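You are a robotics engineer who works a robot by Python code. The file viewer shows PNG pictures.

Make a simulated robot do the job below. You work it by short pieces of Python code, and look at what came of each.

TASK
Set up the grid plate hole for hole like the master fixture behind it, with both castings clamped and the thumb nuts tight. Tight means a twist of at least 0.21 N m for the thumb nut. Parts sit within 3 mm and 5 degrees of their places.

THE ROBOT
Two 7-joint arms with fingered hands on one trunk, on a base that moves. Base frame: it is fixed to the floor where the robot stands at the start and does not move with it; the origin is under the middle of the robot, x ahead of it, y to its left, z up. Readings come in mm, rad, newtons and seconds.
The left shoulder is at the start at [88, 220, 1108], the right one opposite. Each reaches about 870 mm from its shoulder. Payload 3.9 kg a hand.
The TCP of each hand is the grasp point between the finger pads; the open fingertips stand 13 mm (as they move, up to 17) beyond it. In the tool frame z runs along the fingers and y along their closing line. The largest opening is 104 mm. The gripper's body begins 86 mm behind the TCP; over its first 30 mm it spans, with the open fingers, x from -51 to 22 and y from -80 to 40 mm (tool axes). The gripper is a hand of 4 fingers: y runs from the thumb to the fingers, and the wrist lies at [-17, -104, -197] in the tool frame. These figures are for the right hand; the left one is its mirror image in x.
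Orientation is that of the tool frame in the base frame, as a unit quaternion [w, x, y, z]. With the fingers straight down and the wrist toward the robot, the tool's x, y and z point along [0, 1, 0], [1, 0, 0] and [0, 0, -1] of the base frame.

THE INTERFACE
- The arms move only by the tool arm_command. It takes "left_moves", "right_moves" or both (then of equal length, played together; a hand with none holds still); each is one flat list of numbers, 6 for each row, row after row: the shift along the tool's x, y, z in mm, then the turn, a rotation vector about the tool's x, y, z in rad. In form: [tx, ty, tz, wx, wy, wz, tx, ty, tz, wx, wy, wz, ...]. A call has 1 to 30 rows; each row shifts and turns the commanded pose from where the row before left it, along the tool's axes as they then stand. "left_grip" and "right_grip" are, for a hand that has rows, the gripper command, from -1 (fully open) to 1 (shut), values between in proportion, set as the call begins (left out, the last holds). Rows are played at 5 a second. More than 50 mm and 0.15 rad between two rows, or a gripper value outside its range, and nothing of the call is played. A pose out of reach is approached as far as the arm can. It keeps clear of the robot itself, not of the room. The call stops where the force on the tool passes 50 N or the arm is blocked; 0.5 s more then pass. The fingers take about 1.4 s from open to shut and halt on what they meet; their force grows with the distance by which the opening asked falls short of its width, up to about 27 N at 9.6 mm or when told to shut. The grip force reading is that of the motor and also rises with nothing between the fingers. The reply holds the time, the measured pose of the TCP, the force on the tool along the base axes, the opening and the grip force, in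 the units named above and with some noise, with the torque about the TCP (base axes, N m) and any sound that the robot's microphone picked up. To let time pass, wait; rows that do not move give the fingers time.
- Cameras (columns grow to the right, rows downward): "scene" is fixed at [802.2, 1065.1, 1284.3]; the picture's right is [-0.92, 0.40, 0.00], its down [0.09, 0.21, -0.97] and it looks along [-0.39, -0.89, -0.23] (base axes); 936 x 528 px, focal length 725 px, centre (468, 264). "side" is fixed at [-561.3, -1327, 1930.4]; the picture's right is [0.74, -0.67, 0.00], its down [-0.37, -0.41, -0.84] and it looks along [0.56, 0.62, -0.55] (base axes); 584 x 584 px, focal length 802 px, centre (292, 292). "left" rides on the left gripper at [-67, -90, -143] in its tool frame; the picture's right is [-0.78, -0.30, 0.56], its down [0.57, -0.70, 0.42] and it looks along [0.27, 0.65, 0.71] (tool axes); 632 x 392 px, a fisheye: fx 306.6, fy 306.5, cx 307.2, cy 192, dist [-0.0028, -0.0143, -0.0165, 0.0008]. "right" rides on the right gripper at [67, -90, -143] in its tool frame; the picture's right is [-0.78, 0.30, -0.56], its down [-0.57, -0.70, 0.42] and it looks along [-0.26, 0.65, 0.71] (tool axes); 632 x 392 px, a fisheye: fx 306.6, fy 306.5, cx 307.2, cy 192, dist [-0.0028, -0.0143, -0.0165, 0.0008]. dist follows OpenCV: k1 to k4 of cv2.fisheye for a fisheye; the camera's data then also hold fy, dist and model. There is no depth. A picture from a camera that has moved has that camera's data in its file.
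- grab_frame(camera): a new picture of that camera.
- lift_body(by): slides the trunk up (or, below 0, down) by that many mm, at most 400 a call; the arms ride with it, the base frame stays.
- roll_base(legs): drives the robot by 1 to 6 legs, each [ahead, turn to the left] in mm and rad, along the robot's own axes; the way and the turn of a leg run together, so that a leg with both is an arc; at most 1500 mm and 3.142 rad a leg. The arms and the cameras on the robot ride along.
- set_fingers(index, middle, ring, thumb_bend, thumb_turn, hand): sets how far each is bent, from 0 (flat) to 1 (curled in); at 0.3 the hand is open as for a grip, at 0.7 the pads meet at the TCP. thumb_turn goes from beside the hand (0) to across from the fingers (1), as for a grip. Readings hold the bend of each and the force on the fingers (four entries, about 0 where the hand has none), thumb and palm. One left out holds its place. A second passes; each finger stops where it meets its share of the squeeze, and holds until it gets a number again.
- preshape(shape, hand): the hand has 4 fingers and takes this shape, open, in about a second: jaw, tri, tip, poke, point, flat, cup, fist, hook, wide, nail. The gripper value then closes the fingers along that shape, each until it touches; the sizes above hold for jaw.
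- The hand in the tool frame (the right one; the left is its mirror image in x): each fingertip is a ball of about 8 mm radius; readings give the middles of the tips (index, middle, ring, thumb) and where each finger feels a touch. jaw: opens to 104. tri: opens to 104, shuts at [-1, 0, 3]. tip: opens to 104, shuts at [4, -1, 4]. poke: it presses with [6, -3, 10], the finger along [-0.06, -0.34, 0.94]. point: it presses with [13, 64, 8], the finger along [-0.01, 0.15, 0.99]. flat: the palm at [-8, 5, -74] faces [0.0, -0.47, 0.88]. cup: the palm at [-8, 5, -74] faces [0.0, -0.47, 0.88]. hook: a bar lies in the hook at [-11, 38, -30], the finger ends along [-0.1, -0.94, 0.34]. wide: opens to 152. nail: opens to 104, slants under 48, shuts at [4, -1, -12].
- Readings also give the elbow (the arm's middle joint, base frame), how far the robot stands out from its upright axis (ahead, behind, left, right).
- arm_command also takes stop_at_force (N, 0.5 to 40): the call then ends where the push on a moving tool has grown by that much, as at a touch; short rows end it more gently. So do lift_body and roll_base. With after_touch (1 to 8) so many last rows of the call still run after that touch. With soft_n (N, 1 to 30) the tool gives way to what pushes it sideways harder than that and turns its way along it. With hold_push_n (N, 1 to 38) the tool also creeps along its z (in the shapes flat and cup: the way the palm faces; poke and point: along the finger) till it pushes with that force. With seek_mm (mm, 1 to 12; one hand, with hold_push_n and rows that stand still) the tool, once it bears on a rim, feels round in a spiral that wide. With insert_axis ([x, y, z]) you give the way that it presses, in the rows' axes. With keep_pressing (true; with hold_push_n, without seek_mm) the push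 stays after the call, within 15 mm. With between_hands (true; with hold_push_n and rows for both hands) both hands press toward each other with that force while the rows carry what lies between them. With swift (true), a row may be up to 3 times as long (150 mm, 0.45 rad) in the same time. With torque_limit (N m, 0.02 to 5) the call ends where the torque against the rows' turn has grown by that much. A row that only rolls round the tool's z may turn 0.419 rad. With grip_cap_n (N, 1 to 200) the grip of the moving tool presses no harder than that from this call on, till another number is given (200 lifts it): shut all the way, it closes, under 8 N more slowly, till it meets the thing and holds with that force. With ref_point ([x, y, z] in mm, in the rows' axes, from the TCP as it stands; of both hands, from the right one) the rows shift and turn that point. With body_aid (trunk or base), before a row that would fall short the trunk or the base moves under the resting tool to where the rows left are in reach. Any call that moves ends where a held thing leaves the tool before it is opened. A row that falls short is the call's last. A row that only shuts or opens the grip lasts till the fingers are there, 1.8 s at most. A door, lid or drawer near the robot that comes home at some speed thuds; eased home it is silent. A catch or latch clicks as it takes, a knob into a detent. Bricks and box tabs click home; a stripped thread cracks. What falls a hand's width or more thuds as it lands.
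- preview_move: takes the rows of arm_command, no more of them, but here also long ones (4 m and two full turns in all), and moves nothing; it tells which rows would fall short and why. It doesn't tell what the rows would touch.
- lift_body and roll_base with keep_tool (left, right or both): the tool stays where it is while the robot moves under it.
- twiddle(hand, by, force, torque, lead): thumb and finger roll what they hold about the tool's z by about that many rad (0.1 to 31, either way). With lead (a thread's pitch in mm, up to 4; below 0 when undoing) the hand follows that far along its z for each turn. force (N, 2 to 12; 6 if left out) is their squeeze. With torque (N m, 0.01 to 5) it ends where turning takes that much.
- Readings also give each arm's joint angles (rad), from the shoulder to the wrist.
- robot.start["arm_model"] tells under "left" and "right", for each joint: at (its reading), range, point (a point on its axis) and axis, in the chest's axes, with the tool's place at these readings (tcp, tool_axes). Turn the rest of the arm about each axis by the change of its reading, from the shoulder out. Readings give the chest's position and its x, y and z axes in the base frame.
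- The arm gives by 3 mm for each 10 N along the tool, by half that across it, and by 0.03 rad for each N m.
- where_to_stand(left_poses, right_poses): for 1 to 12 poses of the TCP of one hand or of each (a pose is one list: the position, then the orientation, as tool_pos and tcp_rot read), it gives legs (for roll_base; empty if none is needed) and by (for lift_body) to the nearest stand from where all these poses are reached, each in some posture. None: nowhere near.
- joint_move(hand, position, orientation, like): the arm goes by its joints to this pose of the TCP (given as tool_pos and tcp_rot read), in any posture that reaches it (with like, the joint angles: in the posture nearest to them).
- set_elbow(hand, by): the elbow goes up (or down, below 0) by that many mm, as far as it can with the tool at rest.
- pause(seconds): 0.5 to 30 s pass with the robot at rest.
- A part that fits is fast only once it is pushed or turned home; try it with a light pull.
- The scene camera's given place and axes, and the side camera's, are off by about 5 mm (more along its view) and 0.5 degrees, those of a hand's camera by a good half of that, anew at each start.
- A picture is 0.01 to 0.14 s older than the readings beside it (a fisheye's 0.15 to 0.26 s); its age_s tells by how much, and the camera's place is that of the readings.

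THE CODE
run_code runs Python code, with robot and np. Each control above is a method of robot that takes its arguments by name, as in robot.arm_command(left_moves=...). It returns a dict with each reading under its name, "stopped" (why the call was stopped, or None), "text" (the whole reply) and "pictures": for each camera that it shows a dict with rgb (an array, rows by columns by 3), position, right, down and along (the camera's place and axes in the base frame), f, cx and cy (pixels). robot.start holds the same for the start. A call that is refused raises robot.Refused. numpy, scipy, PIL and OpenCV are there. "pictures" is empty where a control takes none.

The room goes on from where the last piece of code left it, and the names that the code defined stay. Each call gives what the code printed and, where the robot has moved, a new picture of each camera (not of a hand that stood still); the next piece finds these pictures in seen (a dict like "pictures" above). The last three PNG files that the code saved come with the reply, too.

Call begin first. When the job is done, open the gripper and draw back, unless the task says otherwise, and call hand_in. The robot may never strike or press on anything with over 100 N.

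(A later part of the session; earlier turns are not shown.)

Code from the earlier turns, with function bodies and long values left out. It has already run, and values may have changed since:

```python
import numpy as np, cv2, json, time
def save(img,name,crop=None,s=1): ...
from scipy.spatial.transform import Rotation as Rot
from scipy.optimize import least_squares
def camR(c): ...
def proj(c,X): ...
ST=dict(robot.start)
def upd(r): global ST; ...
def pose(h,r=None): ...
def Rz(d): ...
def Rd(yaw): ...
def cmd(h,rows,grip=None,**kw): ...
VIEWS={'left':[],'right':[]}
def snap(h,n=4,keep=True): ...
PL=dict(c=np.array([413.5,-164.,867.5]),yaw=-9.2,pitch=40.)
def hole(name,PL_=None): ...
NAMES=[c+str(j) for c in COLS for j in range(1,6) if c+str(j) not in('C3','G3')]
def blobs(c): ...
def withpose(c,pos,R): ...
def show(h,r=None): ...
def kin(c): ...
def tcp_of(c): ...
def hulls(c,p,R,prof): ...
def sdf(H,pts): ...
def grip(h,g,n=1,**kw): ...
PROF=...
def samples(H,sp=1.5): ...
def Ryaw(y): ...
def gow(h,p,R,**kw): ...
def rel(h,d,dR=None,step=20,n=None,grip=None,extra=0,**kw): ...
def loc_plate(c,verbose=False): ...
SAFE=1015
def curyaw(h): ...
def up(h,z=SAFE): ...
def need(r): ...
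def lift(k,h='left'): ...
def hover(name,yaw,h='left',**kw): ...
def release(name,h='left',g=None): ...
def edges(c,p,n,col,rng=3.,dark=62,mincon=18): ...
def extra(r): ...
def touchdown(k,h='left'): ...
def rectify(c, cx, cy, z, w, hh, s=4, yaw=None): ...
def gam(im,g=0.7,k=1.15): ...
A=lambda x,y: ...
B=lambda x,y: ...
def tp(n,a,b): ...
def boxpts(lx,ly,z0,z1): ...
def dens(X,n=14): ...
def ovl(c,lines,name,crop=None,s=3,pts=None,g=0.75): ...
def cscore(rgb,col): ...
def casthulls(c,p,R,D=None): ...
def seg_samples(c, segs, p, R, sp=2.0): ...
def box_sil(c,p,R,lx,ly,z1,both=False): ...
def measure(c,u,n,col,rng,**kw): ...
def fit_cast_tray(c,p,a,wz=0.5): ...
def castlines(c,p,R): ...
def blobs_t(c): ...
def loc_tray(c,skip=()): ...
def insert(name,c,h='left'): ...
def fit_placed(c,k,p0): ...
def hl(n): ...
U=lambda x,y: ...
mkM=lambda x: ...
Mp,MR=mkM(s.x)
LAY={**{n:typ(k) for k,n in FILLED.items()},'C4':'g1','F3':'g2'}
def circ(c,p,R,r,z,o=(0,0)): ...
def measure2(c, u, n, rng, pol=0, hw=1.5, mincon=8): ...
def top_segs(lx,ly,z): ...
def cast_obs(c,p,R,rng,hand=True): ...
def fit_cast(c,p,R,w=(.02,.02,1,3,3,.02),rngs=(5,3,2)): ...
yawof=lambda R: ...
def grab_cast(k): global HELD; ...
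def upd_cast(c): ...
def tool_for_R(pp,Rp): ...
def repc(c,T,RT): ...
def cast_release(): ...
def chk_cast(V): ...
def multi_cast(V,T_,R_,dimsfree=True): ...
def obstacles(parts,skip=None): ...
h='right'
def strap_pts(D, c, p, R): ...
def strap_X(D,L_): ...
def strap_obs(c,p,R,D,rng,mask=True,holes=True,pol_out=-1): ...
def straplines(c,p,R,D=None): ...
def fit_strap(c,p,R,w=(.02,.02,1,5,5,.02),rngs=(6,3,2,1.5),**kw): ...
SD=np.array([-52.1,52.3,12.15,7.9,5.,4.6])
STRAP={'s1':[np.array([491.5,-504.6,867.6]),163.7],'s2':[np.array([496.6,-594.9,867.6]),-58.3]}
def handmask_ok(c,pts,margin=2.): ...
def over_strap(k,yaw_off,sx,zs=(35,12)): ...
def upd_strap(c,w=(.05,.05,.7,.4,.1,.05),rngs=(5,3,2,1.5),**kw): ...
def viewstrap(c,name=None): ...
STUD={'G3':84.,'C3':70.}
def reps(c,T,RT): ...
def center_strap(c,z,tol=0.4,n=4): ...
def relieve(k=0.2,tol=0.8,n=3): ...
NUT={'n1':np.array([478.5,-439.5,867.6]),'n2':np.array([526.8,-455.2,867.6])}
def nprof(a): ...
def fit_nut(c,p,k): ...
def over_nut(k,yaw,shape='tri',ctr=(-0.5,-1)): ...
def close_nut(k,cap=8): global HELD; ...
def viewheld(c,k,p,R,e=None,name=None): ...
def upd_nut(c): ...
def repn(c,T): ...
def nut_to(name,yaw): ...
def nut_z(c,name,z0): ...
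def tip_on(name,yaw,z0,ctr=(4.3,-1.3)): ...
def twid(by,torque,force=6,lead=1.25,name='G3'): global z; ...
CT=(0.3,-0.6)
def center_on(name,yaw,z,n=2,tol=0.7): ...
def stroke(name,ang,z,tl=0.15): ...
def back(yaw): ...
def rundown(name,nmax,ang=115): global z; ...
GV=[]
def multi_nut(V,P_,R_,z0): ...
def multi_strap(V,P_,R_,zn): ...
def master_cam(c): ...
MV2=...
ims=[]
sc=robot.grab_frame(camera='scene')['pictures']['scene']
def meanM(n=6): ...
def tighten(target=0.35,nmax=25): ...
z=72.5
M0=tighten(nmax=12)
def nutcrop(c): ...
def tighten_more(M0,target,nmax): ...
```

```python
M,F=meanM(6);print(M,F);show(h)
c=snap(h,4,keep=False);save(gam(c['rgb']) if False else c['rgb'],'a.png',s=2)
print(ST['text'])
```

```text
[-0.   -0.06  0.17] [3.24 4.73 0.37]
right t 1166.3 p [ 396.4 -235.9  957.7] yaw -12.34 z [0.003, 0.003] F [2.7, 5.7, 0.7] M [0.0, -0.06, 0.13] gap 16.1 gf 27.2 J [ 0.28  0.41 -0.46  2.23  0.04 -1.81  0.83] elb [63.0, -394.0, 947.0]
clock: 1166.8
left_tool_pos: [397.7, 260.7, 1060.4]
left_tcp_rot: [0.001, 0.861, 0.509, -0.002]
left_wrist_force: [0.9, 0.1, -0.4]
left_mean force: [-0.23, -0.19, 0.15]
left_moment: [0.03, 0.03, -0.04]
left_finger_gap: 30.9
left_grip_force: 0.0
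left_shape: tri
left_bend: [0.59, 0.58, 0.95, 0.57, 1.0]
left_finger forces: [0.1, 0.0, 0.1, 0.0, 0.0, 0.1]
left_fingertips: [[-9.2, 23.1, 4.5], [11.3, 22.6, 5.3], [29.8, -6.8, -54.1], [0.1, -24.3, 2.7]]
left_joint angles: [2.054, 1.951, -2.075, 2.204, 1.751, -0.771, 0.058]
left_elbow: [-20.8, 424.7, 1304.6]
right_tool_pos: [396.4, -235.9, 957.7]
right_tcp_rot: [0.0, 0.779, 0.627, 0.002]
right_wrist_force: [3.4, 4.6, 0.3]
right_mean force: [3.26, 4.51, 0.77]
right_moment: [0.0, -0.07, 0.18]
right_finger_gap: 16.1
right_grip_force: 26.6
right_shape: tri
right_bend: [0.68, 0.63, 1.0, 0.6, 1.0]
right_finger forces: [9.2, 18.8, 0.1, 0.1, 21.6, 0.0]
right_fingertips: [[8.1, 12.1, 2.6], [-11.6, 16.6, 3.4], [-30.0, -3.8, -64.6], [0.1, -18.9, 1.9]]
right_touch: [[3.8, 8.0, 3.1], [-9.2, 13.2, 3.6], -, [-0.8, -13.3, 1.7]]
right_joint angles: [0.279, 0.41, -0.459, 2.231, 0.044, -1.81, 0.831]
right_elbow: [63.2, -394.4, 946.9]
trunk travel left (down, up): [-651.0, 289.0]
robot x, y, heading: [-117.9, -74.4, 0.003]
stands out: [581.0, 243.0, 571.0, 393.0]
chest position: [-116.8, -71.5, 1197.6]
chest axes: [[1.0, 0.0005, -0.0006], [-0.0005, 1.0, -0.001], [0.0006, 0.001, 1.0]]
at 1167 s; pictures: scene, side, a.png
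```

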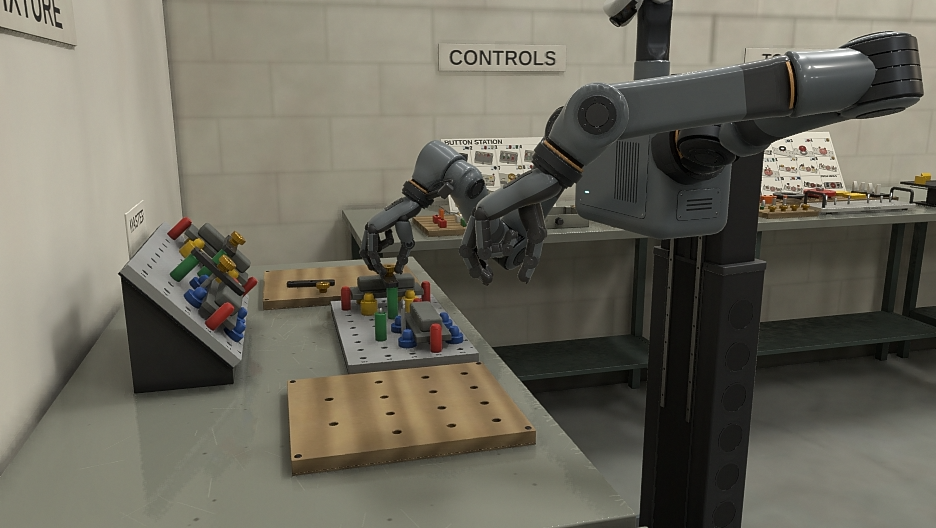

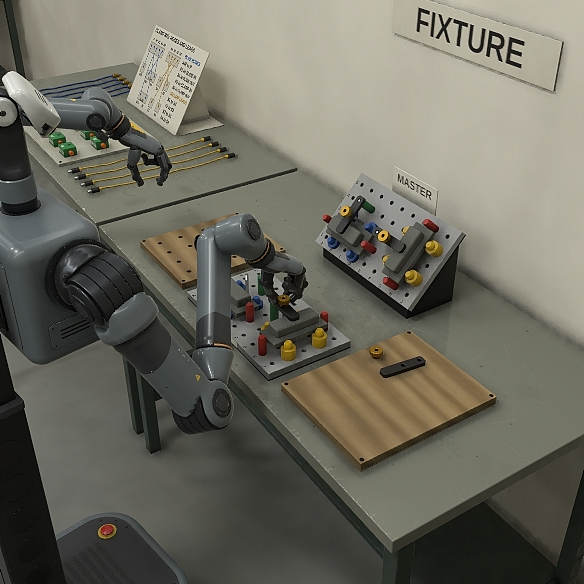

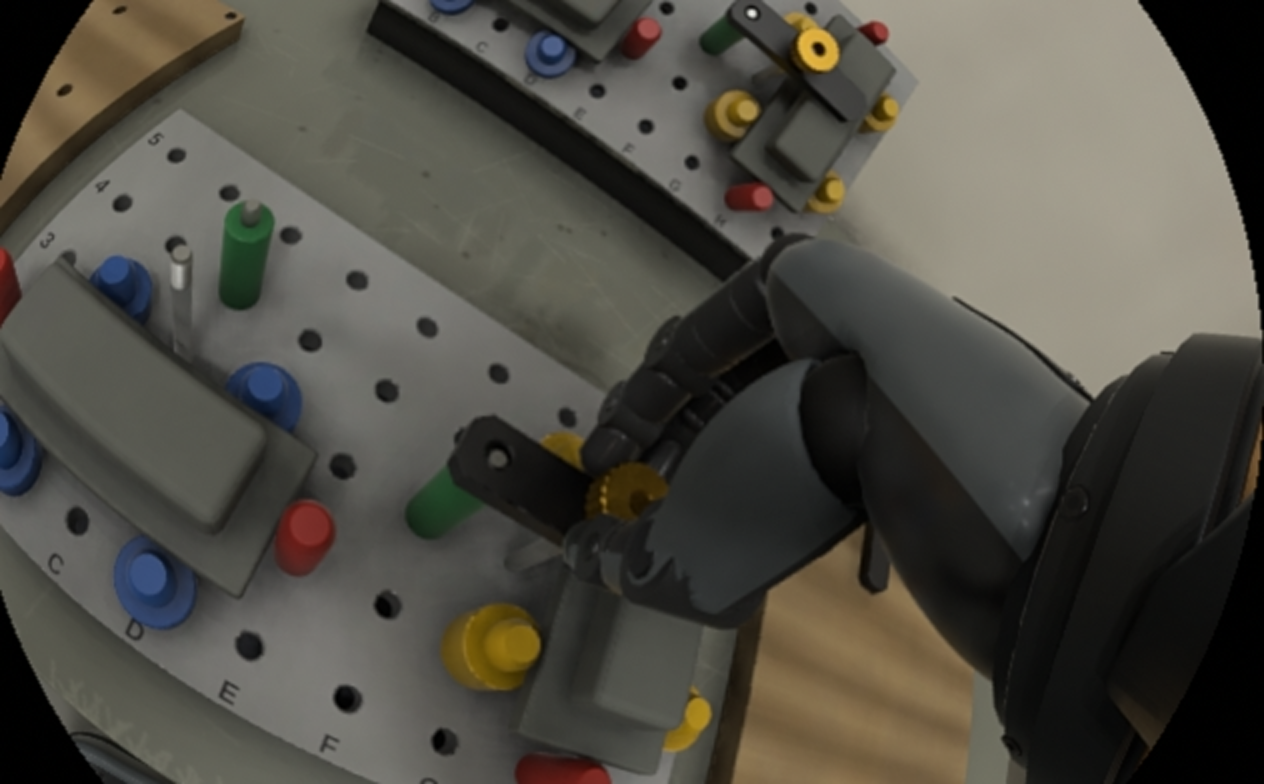

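```python
r=grip(h,0.24,n=2);print(extra(r));show(h)
r=rel(h,[0,0,35],step=8,stop_at_force=4);show(h)
c=loc_plate(snap(h));print(nut_z(c,'G3',72.5));save(c['rgb'],'a.png',s=2)
```

```text
[]
right t 1169.2 p [ 396.6 -235.4  957.5] yaw -12.09 z [0.005, 0.004] F [0.8, 0.4, -0.5] M [0.02, -0.01, -0.02] gap 40.7 gf 0.0 J [ 0.28  0.41 -0.46  2.23  0.04 -1.81  0.83] elb [63.0, -395.0, 946.0]
right t 1171.0 p [ 396.9 -239.3  992.2] yaw -12.59 z [-0.007, 0.002] F [0.9, -0.9, 0.2] M [0.0, 0.03, 0.01] gap 40.7 gf 0.0 J [ 0.36  0.39 -0.42  2.25  0.08 -1.92  0.81] elb [88.0, -388.0, 955.0]
(72.59, 85)
at 1172 s; pictures: scene, right, side, a.png
```

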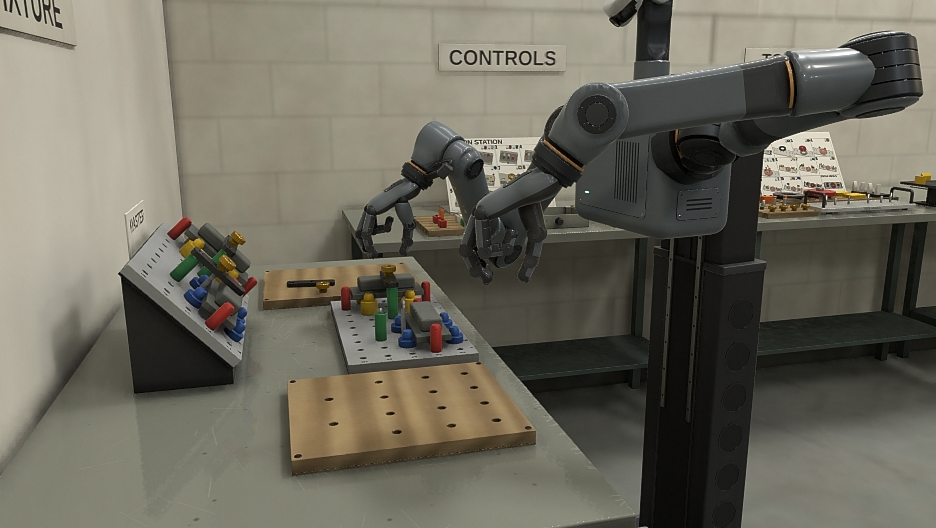

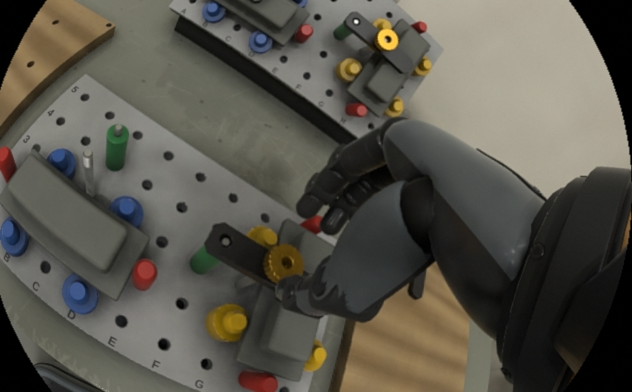

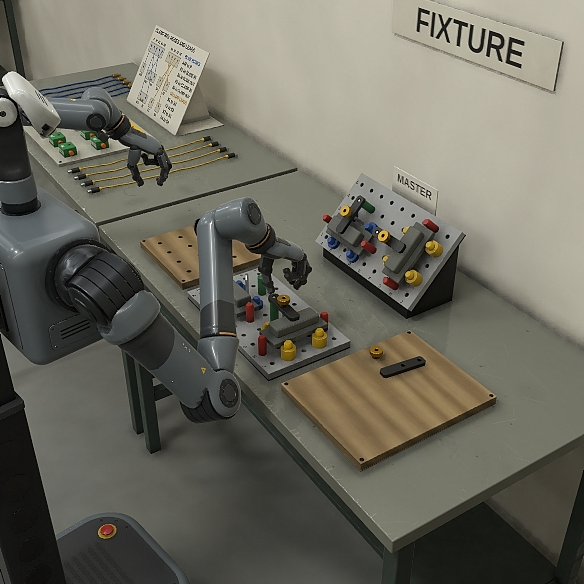

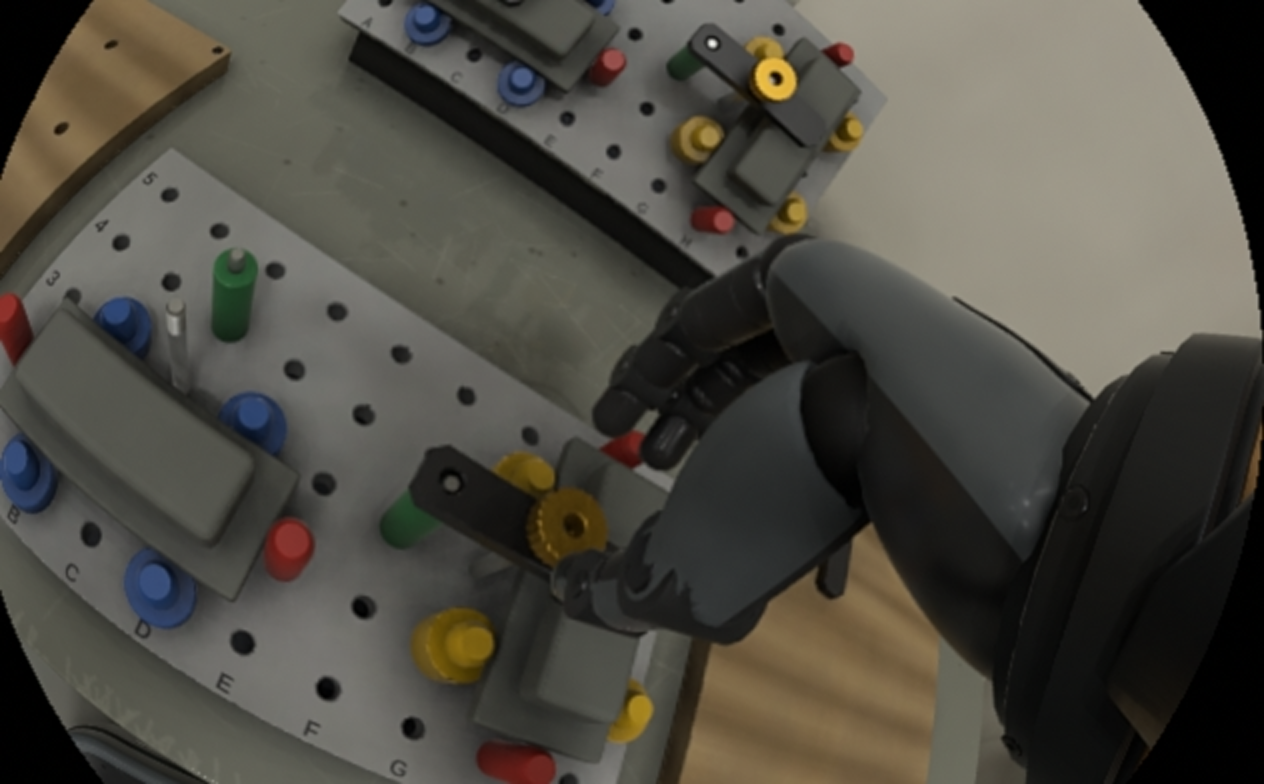

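```python
rel(h,[0,0,15]);
need(gow(h,hole('G3')+[0,0,72.5+16+50],Ryaw(60),step=10,rstep=.1));show(h)
r=upd(robot.set_elbow(hand=h,by=120));print(extra(r));show(h)
need(gow(h,hole('G3')+[0,0,72.5+16+50],Ryaw(105),step=10,rstep=.1));show(h)
```

```text
right t 1174.9 p [ 393.  -245.3 1008.5] yaw 51.36 z [0.0, 0.0] F [0.0, -0.2, -0.6] M [-0.01, 0.0, 0.0] gap 40.7 gf 0.1 J [ 0.38  0.53 -0.08  2.21  0.98 -1.75 -0.15] elb [89.0, -430.0, 978.0]
[]
right t 1176.3 p [ 392.8 -245.  1008.7] yaw 51.21 z [-0.002, 0.001] F [0.3, 0.4, -0.2] M [-0.01, 0.0, -0.01] gap 40.7 gf 0.0 J [ 0.45  1.12 -0.32  2.24  1.32 -1.27  0.04] elb [76.0, -542.0, 1098.0]
right t 1178.3 p [ 393.9 -241.3 1009.6] yaw 96.65 z [0.004, 0.004] F [0.2, -0.2, 0.5] M [0.0, 0.0, 0.01] gap 40.7 gf 0.1 J [ 0.67  0.98 -0.36  1.92  1.77 -1.57 -0.81] elb [129.0, -509.0, 1097.0]
at 1178 s; pictures: scene, right, side
```

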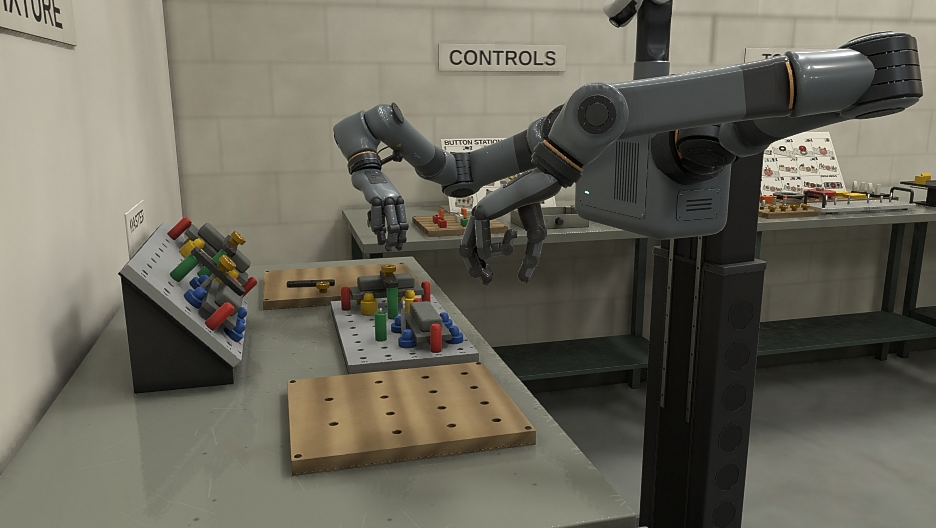

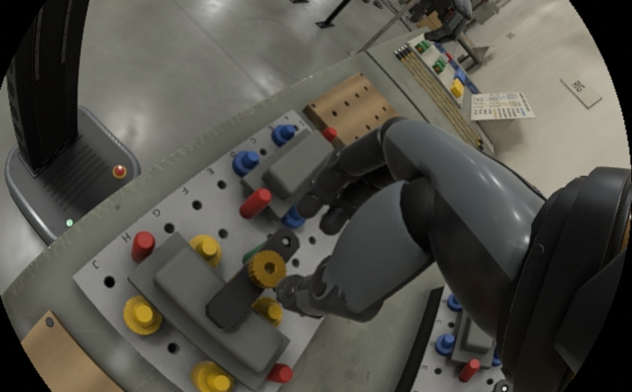

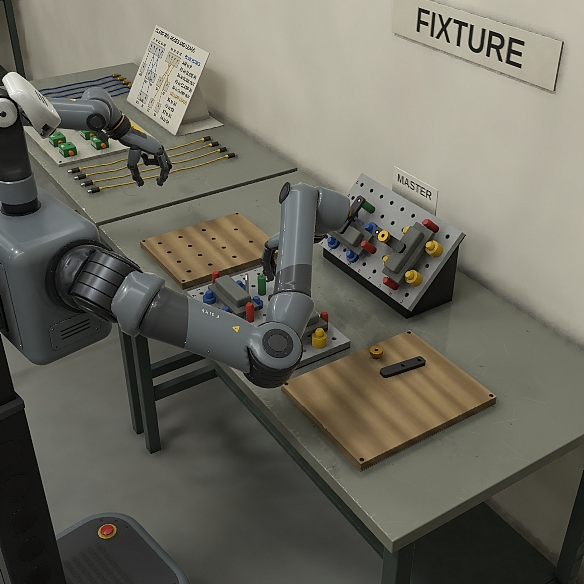

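```python
c,z=tip_on('G3',100,72.5,ctr=CT);show(h)
c,zz,e=center_on('G3',100,72.5);print(zz,e);show(h)
save(nutcrop(c),'a.png',s=8)
```

```text
nut bottom 73.16 101
[ 0.31  0.1  36.09] (72.88, 99)
[ 0.41 -1.28 15.5 ] (72.74, 92)
[-0.64 -1.04 15.63] (72.6, 78)
right t 1184.5 p [ 394.1 -241.6  957.5] yaw 91.03 z [0.002, 0.006] F [0.7, -0.3, -0.7] M [0.0, -0.03, -0.01] gap 40.7 gf 0.0 J [ 0.57  0.98 -0.4   1.94  1.67 -1.46 -0.79] elb [111.0, -514.0, 1078.0]
72.06 [ 0.16 -0.44  0.15]
right t 1186.2 p [ 396.  -241.6  958.1] yaw 91.60 z [-0.01, -0.0] F [0.1, -0.3, -0.3] M [-0.01, 0.01, -0.01] gap 40.7 gf 0.1 J [ 0.58  0.97 -0.41  1.92  1.67 -1.47 -0.8 ] elb [118.0, -510.0, 1078.0]
at 1186 s; pictures: scene, right, side, a.png
```

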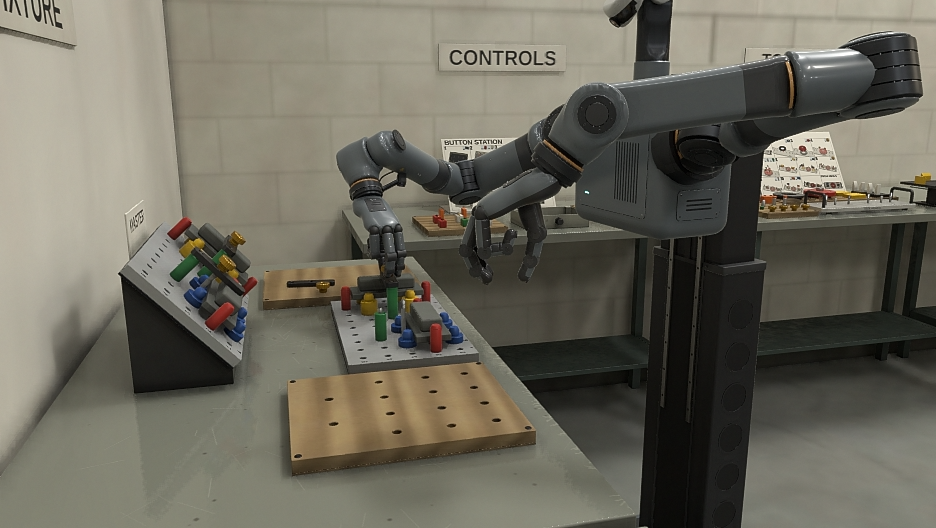

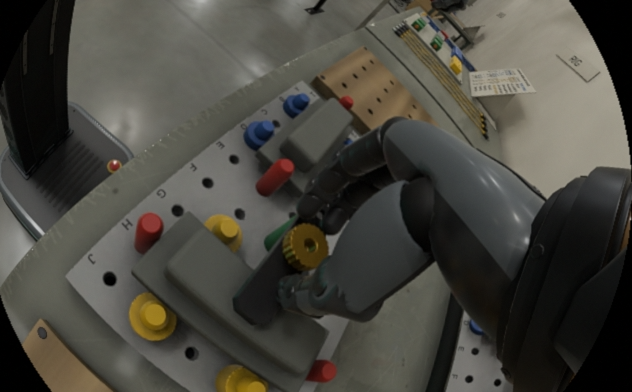

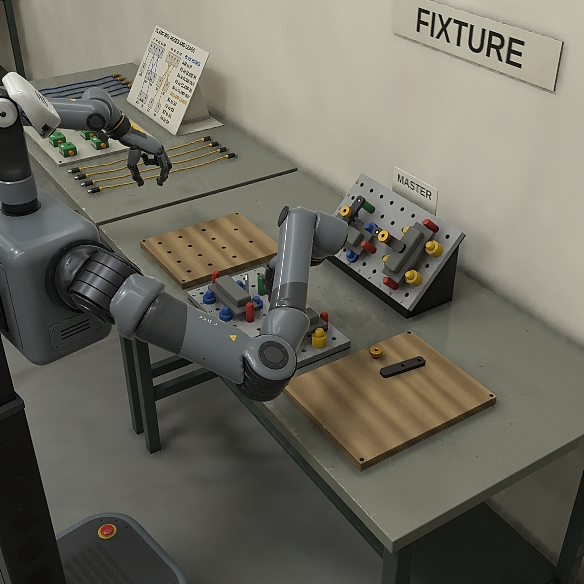

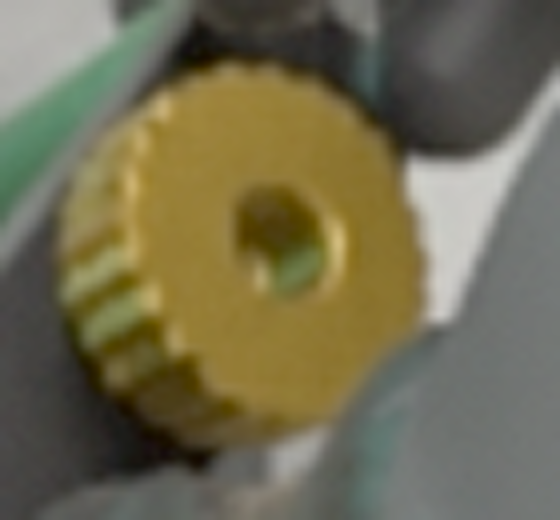

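```python
def nutctr():
    t=np.array(ST[h+'_fingertips'])[[0,1,3],:2]
    A=2*(t[1:]-t[0]);b=(t[1:]**2).sum(1)-(t[0]**2).sum();x=np.linalg.solve(A,b);return x,np.linalg.norm(t[0]-x)
def Mnut(M,F):
    x,_=nutctr();p,R=pose(h);r_=R@np.r_[x,0]*1e-3;return (M-np.cross(r_,F))[2]
LOG=[]
def rep(tag=''):
    M,F=meanM(4);x,rr=nutctr();m=Mnut(M-M0,F-F0);LOG.append((curyaw(h),m))
    print(tag,'yaw %.1f'%curyaw(h),'Mz %.3f nut %.3f'%((M-M0)[2],m),'F',(F-F0).round(1),'ctr',x.round(1),'r %.1f'%rr,np.array(ST[h+'_finger forces'])[[0,1,4]],pose(h)[0]);return m,F-F0
M0,F0=meanM(10);print('zero',M0.round(3).tolist(),F0)
r=grip(h,1,n=3,grip_cap_n=200);rep('gripped');ims=[nutcrop(snap(h,4,keep=False))]
for i in range(5):
    r=cmd(h,[[0,0,0,0,0,0.025]]*2,ref_point=[CT[0],CT[1],0.],torque_limit=0.25);print(r[h+'_moment'],extra(r));m,F=rep();ims.append(nutcrop(snap(h,4,keep=False)))
    if m>0.3:break
while len(ims)%3: ims.append(0*ims[0])
save(np.vstack([np.hstack(ims[i:i+3]) for i in range(0,len(ims),3)]),'a.png',s=6)
```

```text
zero [-0.011, 0.004, -0.004] [-0.06 -0.05  0.11]
gripped yaw 100.4 Mz 0.017 nut 0.014 F [ 1.6 -1.4 -0.1] ctr [ 1.9 -0. ] r 19.0 [13.2 11.1 24.3] [ 396.4 -242.2  957.8]
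[0.06, -0.02, 0.08] []
 yaw 97.9 Mz 0.117 nut 0.114 F [ 2.4 -1.5 -0.2] ctr [2.5 0.3] r 19.1 [13.4 10.2 24.8] [ 396.  -242.6  957.5]
[0.0, -0.01, 0.07] []
 yaw 94.9 Mz 0.117 nut 0.115 F [ 2.  -1.8  0.6] ctr [ 0.7 -0.2] r 18.4 [13.7 11.  24.6] [ 395.6 -242.5  957.3]
[0.04, -0.01, 0.2] []
 yaw 92.0 Mz 0.137 nut 0.137 F [-0.8 -0.4 -0.2] ctr [ 0.8 -0.6] r 18.7 [14.9 10.7 23.6] [ 395.6 -242.7  957.4]
[0.02, -0.01, 0.21] []
 yaw 89.5 Mz 0.219 nut 0.219 F [-0.2 -0.5  0.1] ctr [-0.3  0. ] r 18.5 [15.7 10.7 24.1] [ 395.5 -242.8  957.4]
[0.0, -0.05, 0.22] []
 yaw 86.4 Mz 0.254 nut 0.254 F [-0.4 -0.3  0.3] ctr [ 0.7 -0.5] r 18.7 [15.5 12.2 24.6] [ 395.1 -243.4  957.9]
at 1212 s; pictures: scene, right, side, a.png
```

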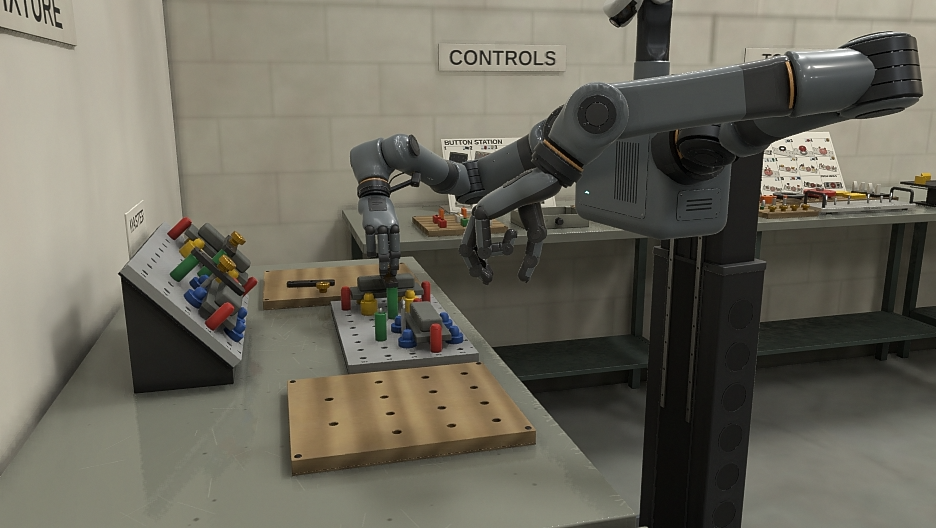

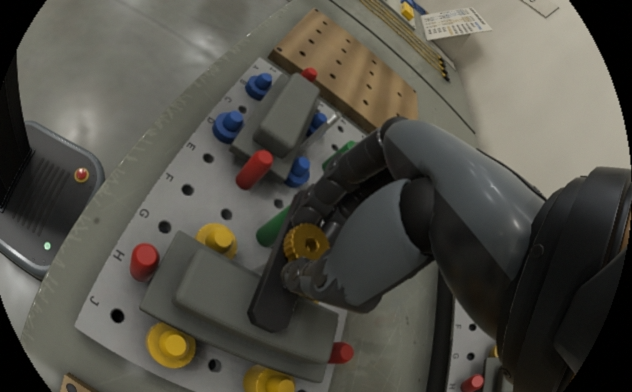

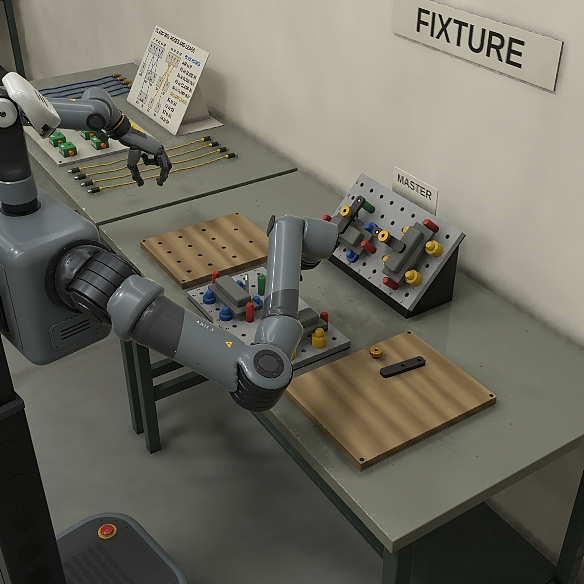

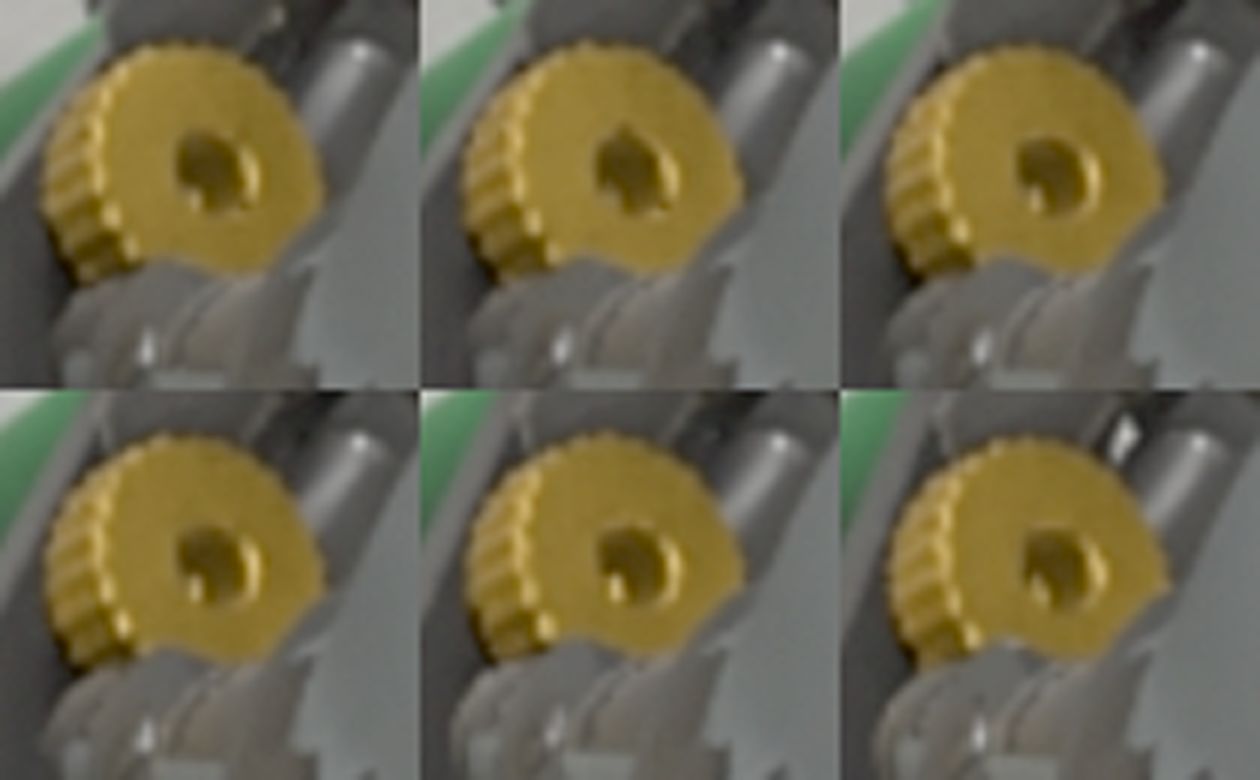

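```python
ims=[nutcrop(snap(h,4,keep=False))]
for i in range(5):
    r=cmd(h,[[0,0,0,0,0,0.025]]*2,ref_point=[CT[0],CT[1],0.],torque_limit=0.25);print(r[h+'_moment'],extra(r));m,F=rep();ims.append(nutcrop(snap(h,4,keep=False)))
    if m>0.32 or m<0.17:break
while len(ims)%3: ims.append(0*ims[0])
save(np.vstack([np.hstack(ims[i:i+3]) for i in range(0,len(ims),3)]),'a.png',s=6)
```

```text
[0.03, 0.02, 0.32] []
 yaw 83.5 Mz 0.272 nut 0.271 F [-0.6 -0.5 -0. ] ctr [ 0.7 -0.2] r 18.4 [15.6 12.4 25.1] [ 395.  -243.4  957.9]
[0.03, 0.04, 0.29] []
 yaw 80.9 Mz 0.259 nut 0.259 F [-2.5 -0.3  0. ] ctr [ 0.7 -0.2] r 18.4 [16.7 11.  25.4] [ 395.1 -243.4  957.9]
[-0.02, 0.0, 0.31] []
 yaw 78.0 Mz 0.306 nut 0.307 F [-2.4  0.5 -0.1] ctr [ 0.7 -0.2] r 18.4 [17.1 11.3 25.5] [ 395.1 -243.5  957.9]
[0.04, -0.04, 0.31] []
 yaw 75.2 Mz 0.332 nut 0.331 F [-0.3 -0.2 -0.1] ctr [ 0.7 -0.3] r 18.4 [16.9 11.4 25.3] [ 395.1 -243.6  957.9]
at 1225 s; pictures: scene, right, side, a.png
```

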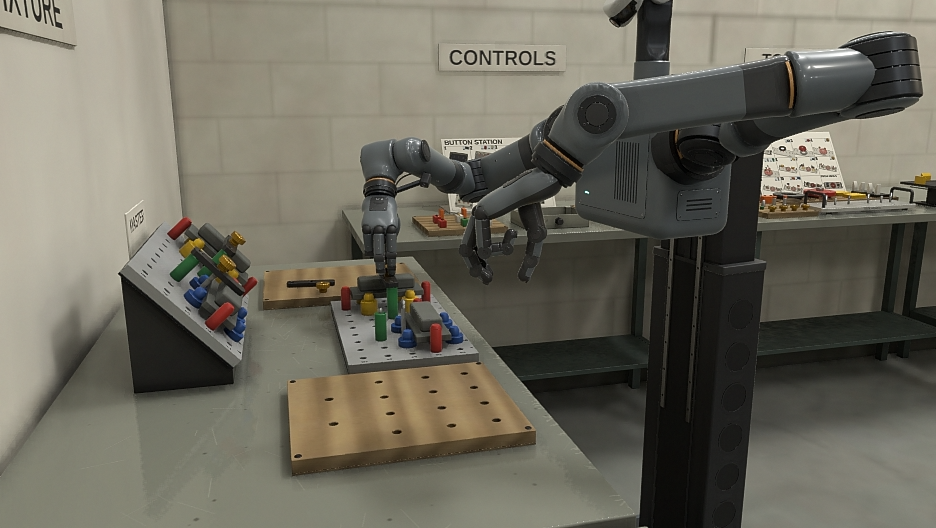

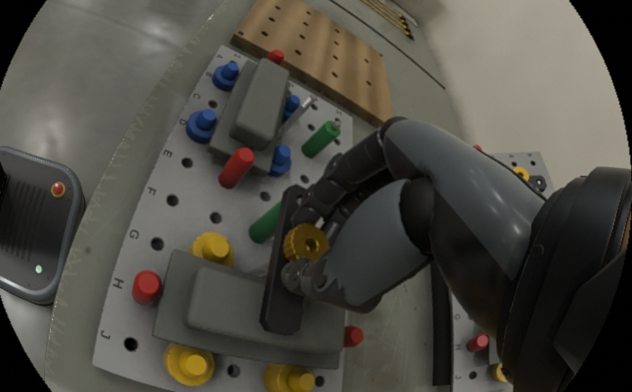

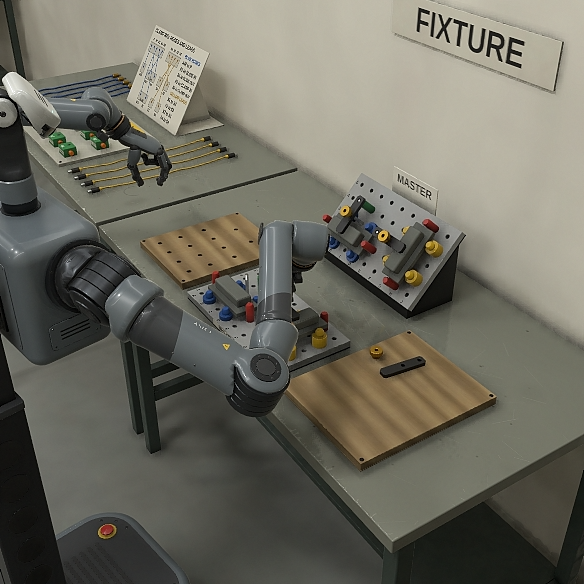

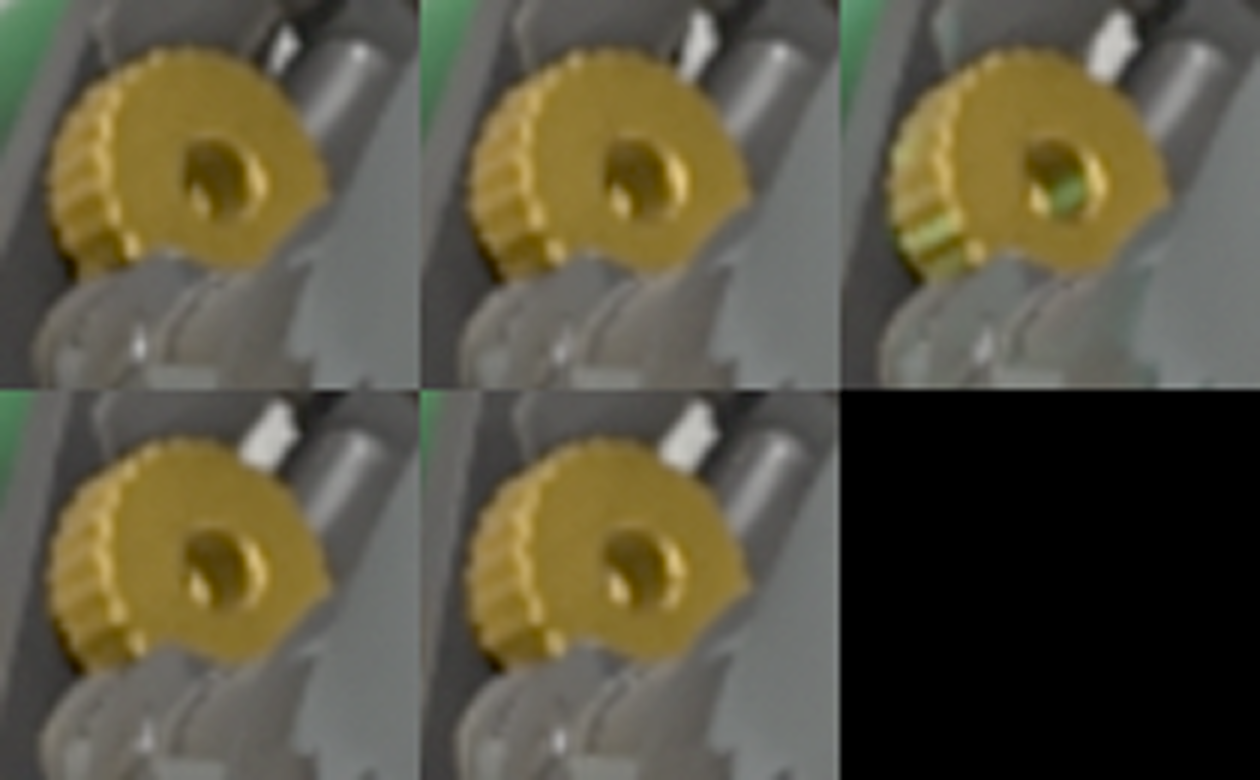

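```python
M,F=meanM(12);print('held',(M-M0).round(3).tolist(),F-F0)
r=grip(h,0.24,n=2);print(extra(r));M,F=meanM(8);print('open',(M-M0).round(3).tolist(),F-F0)
rel(h,[0,0,40],step=8,stop_at_force=4);show(h)
c=loc_plate(snap(h));print(nut_z(c,'G3',72.5));save(c['rgb'],'a.png',s=2)
print(STRAP,SD,NUT,STUD,SAFE)
```

```text
held [0.049, -0.012, 0.242] [-0.31 -0.17 -0.03]
[]
open [0.017, 0.005, 0.005] [ 0.03  0.11 -0.11]
right t 1239.0 p [ 396.6 -242.9  999.1] yaw 65.99 z [-0.011, -0.004] F [0.0, -0.5, -0.1] M [0.02, -0.03, 0.0] gap 40.0 gf 0.1 J [ 0.51  1.07 -0.34  2.13  1.5  -1.32 -0.28] elb [91.0, -532.0, 1089.0]
(72.48, 103)
{'s1': [array([ 491.5, -504.6,  867.6]), 163.7], 's2': [array([ 496.6, -594.9,  867.6]), -58.3]} [-52.1   52.3   12.15   7.9    5.     4.6 ] {'n1': array([ 478.5, -439.5,  867.6]), 'n2': array([ 527.59, -455.81,  867.5 ])} {'G3': 84.0, 'C3': 70.0} 1015
at 1240 s; pictures: scene, right, side, a.png
```

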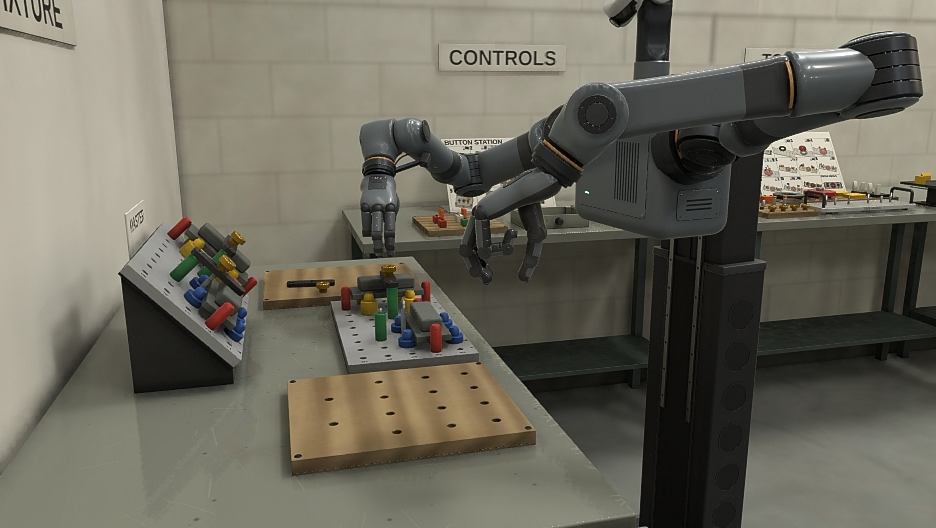

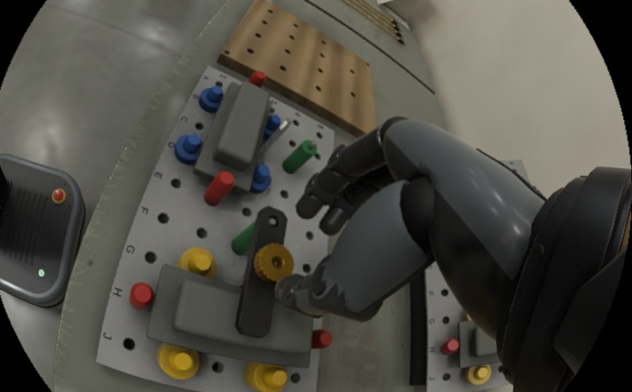

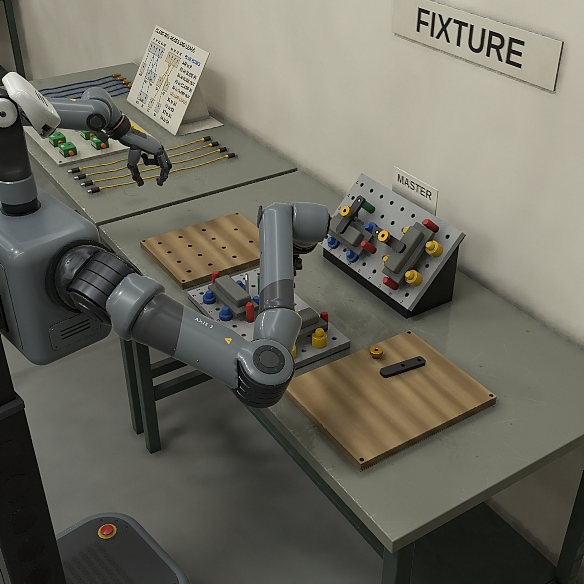

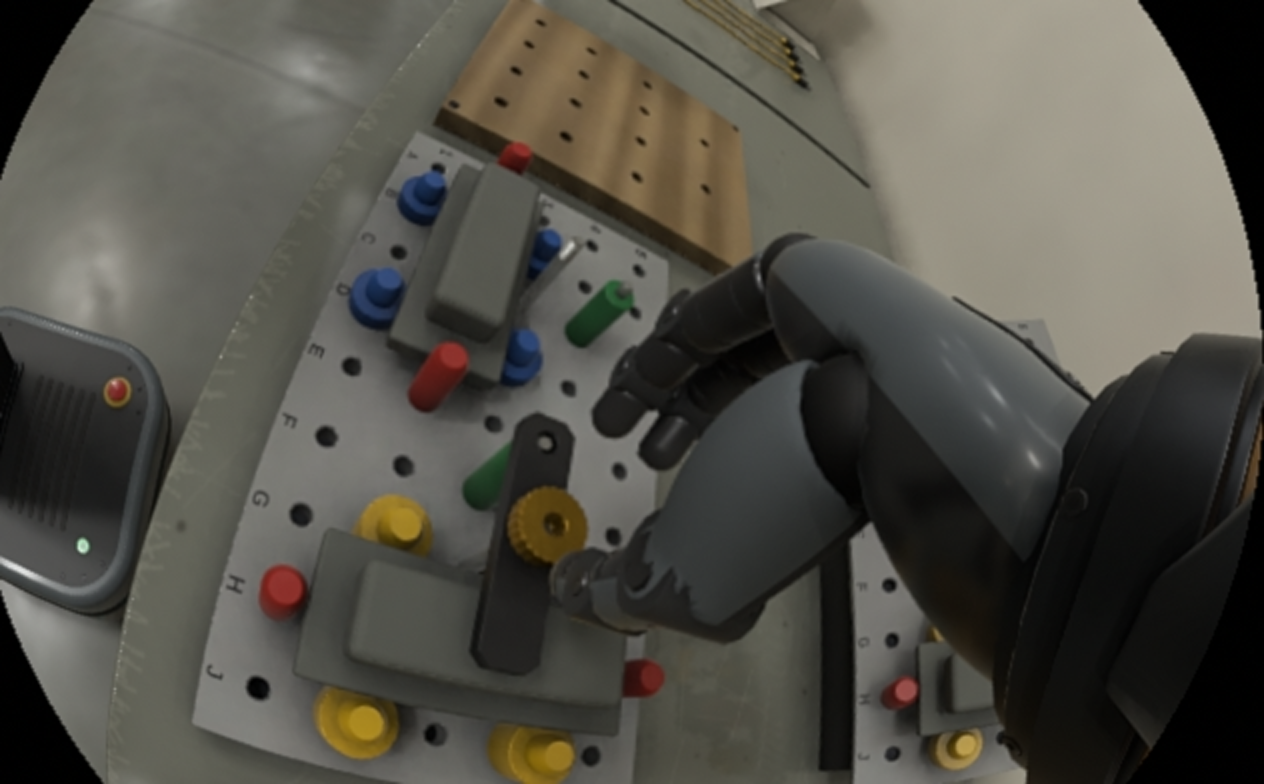

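```python
up(h,1030)
p,a=STRAP['s1']
need(gow(h,np.r_[p[:2],1030],Rd(a-96),step=30));show(h)
upd(robot.preshape(shape='nail',hand=h));grip(h,0.3)
c,p,R,E=over_strap('s1',-96,5.5,(45,));show(h)
ovl(c,straplines(c,p,R),'a.png',(150,100,450,350),4,E)
tp_,tR=tcp_of(c);print('nut in tool',tR.T@(NUT['n1']-tp_),ST['right_fingertips'])
```

```text
right t 1242.8 p [ 491.  -505.4 1032.8] yaw 67.63 z [0.001, 0.004] F [-0.1, 0.1, -0.1] M [0.01, 0.02, 0.01] gap 40.0 gf 0.0 J [ 0.8   1.1  -0.22  1.18  1.69 -1.67 -1.05] elb [131.0, -525.0, 1145.0]
[ 491.63 -504.3   867.62] 163.71 in tool [ 6.2   1.11 60.7 ] 99
[ 491.87 -504.66  867.66] 163.71 in tool [ 4.63 -1.98 44.78] 96
right t 1249.5 p [ 498.  -505.2  914.9] yaw 68.32 z [-0.0, -0.002] F [-0.4, 1.0, -0.2] M [-0.03, 0.03, 0.03] gap 35.4 gf 0.0 J [ 0.71  0.98 -0.3   1.05  1.62 -1.52 -1.23] elb [134.0, -508.0, 1107.0]
nut in tool [41.54 53.36 44.71] [[8.9, 25.8, -10.8], [-10.8, -3.5, -45.7], [-29.7, -6.6, -53.2], [1.4, -27.5, -12.9]]
at 1250 s; pictures: scene, right, side, a.png
```

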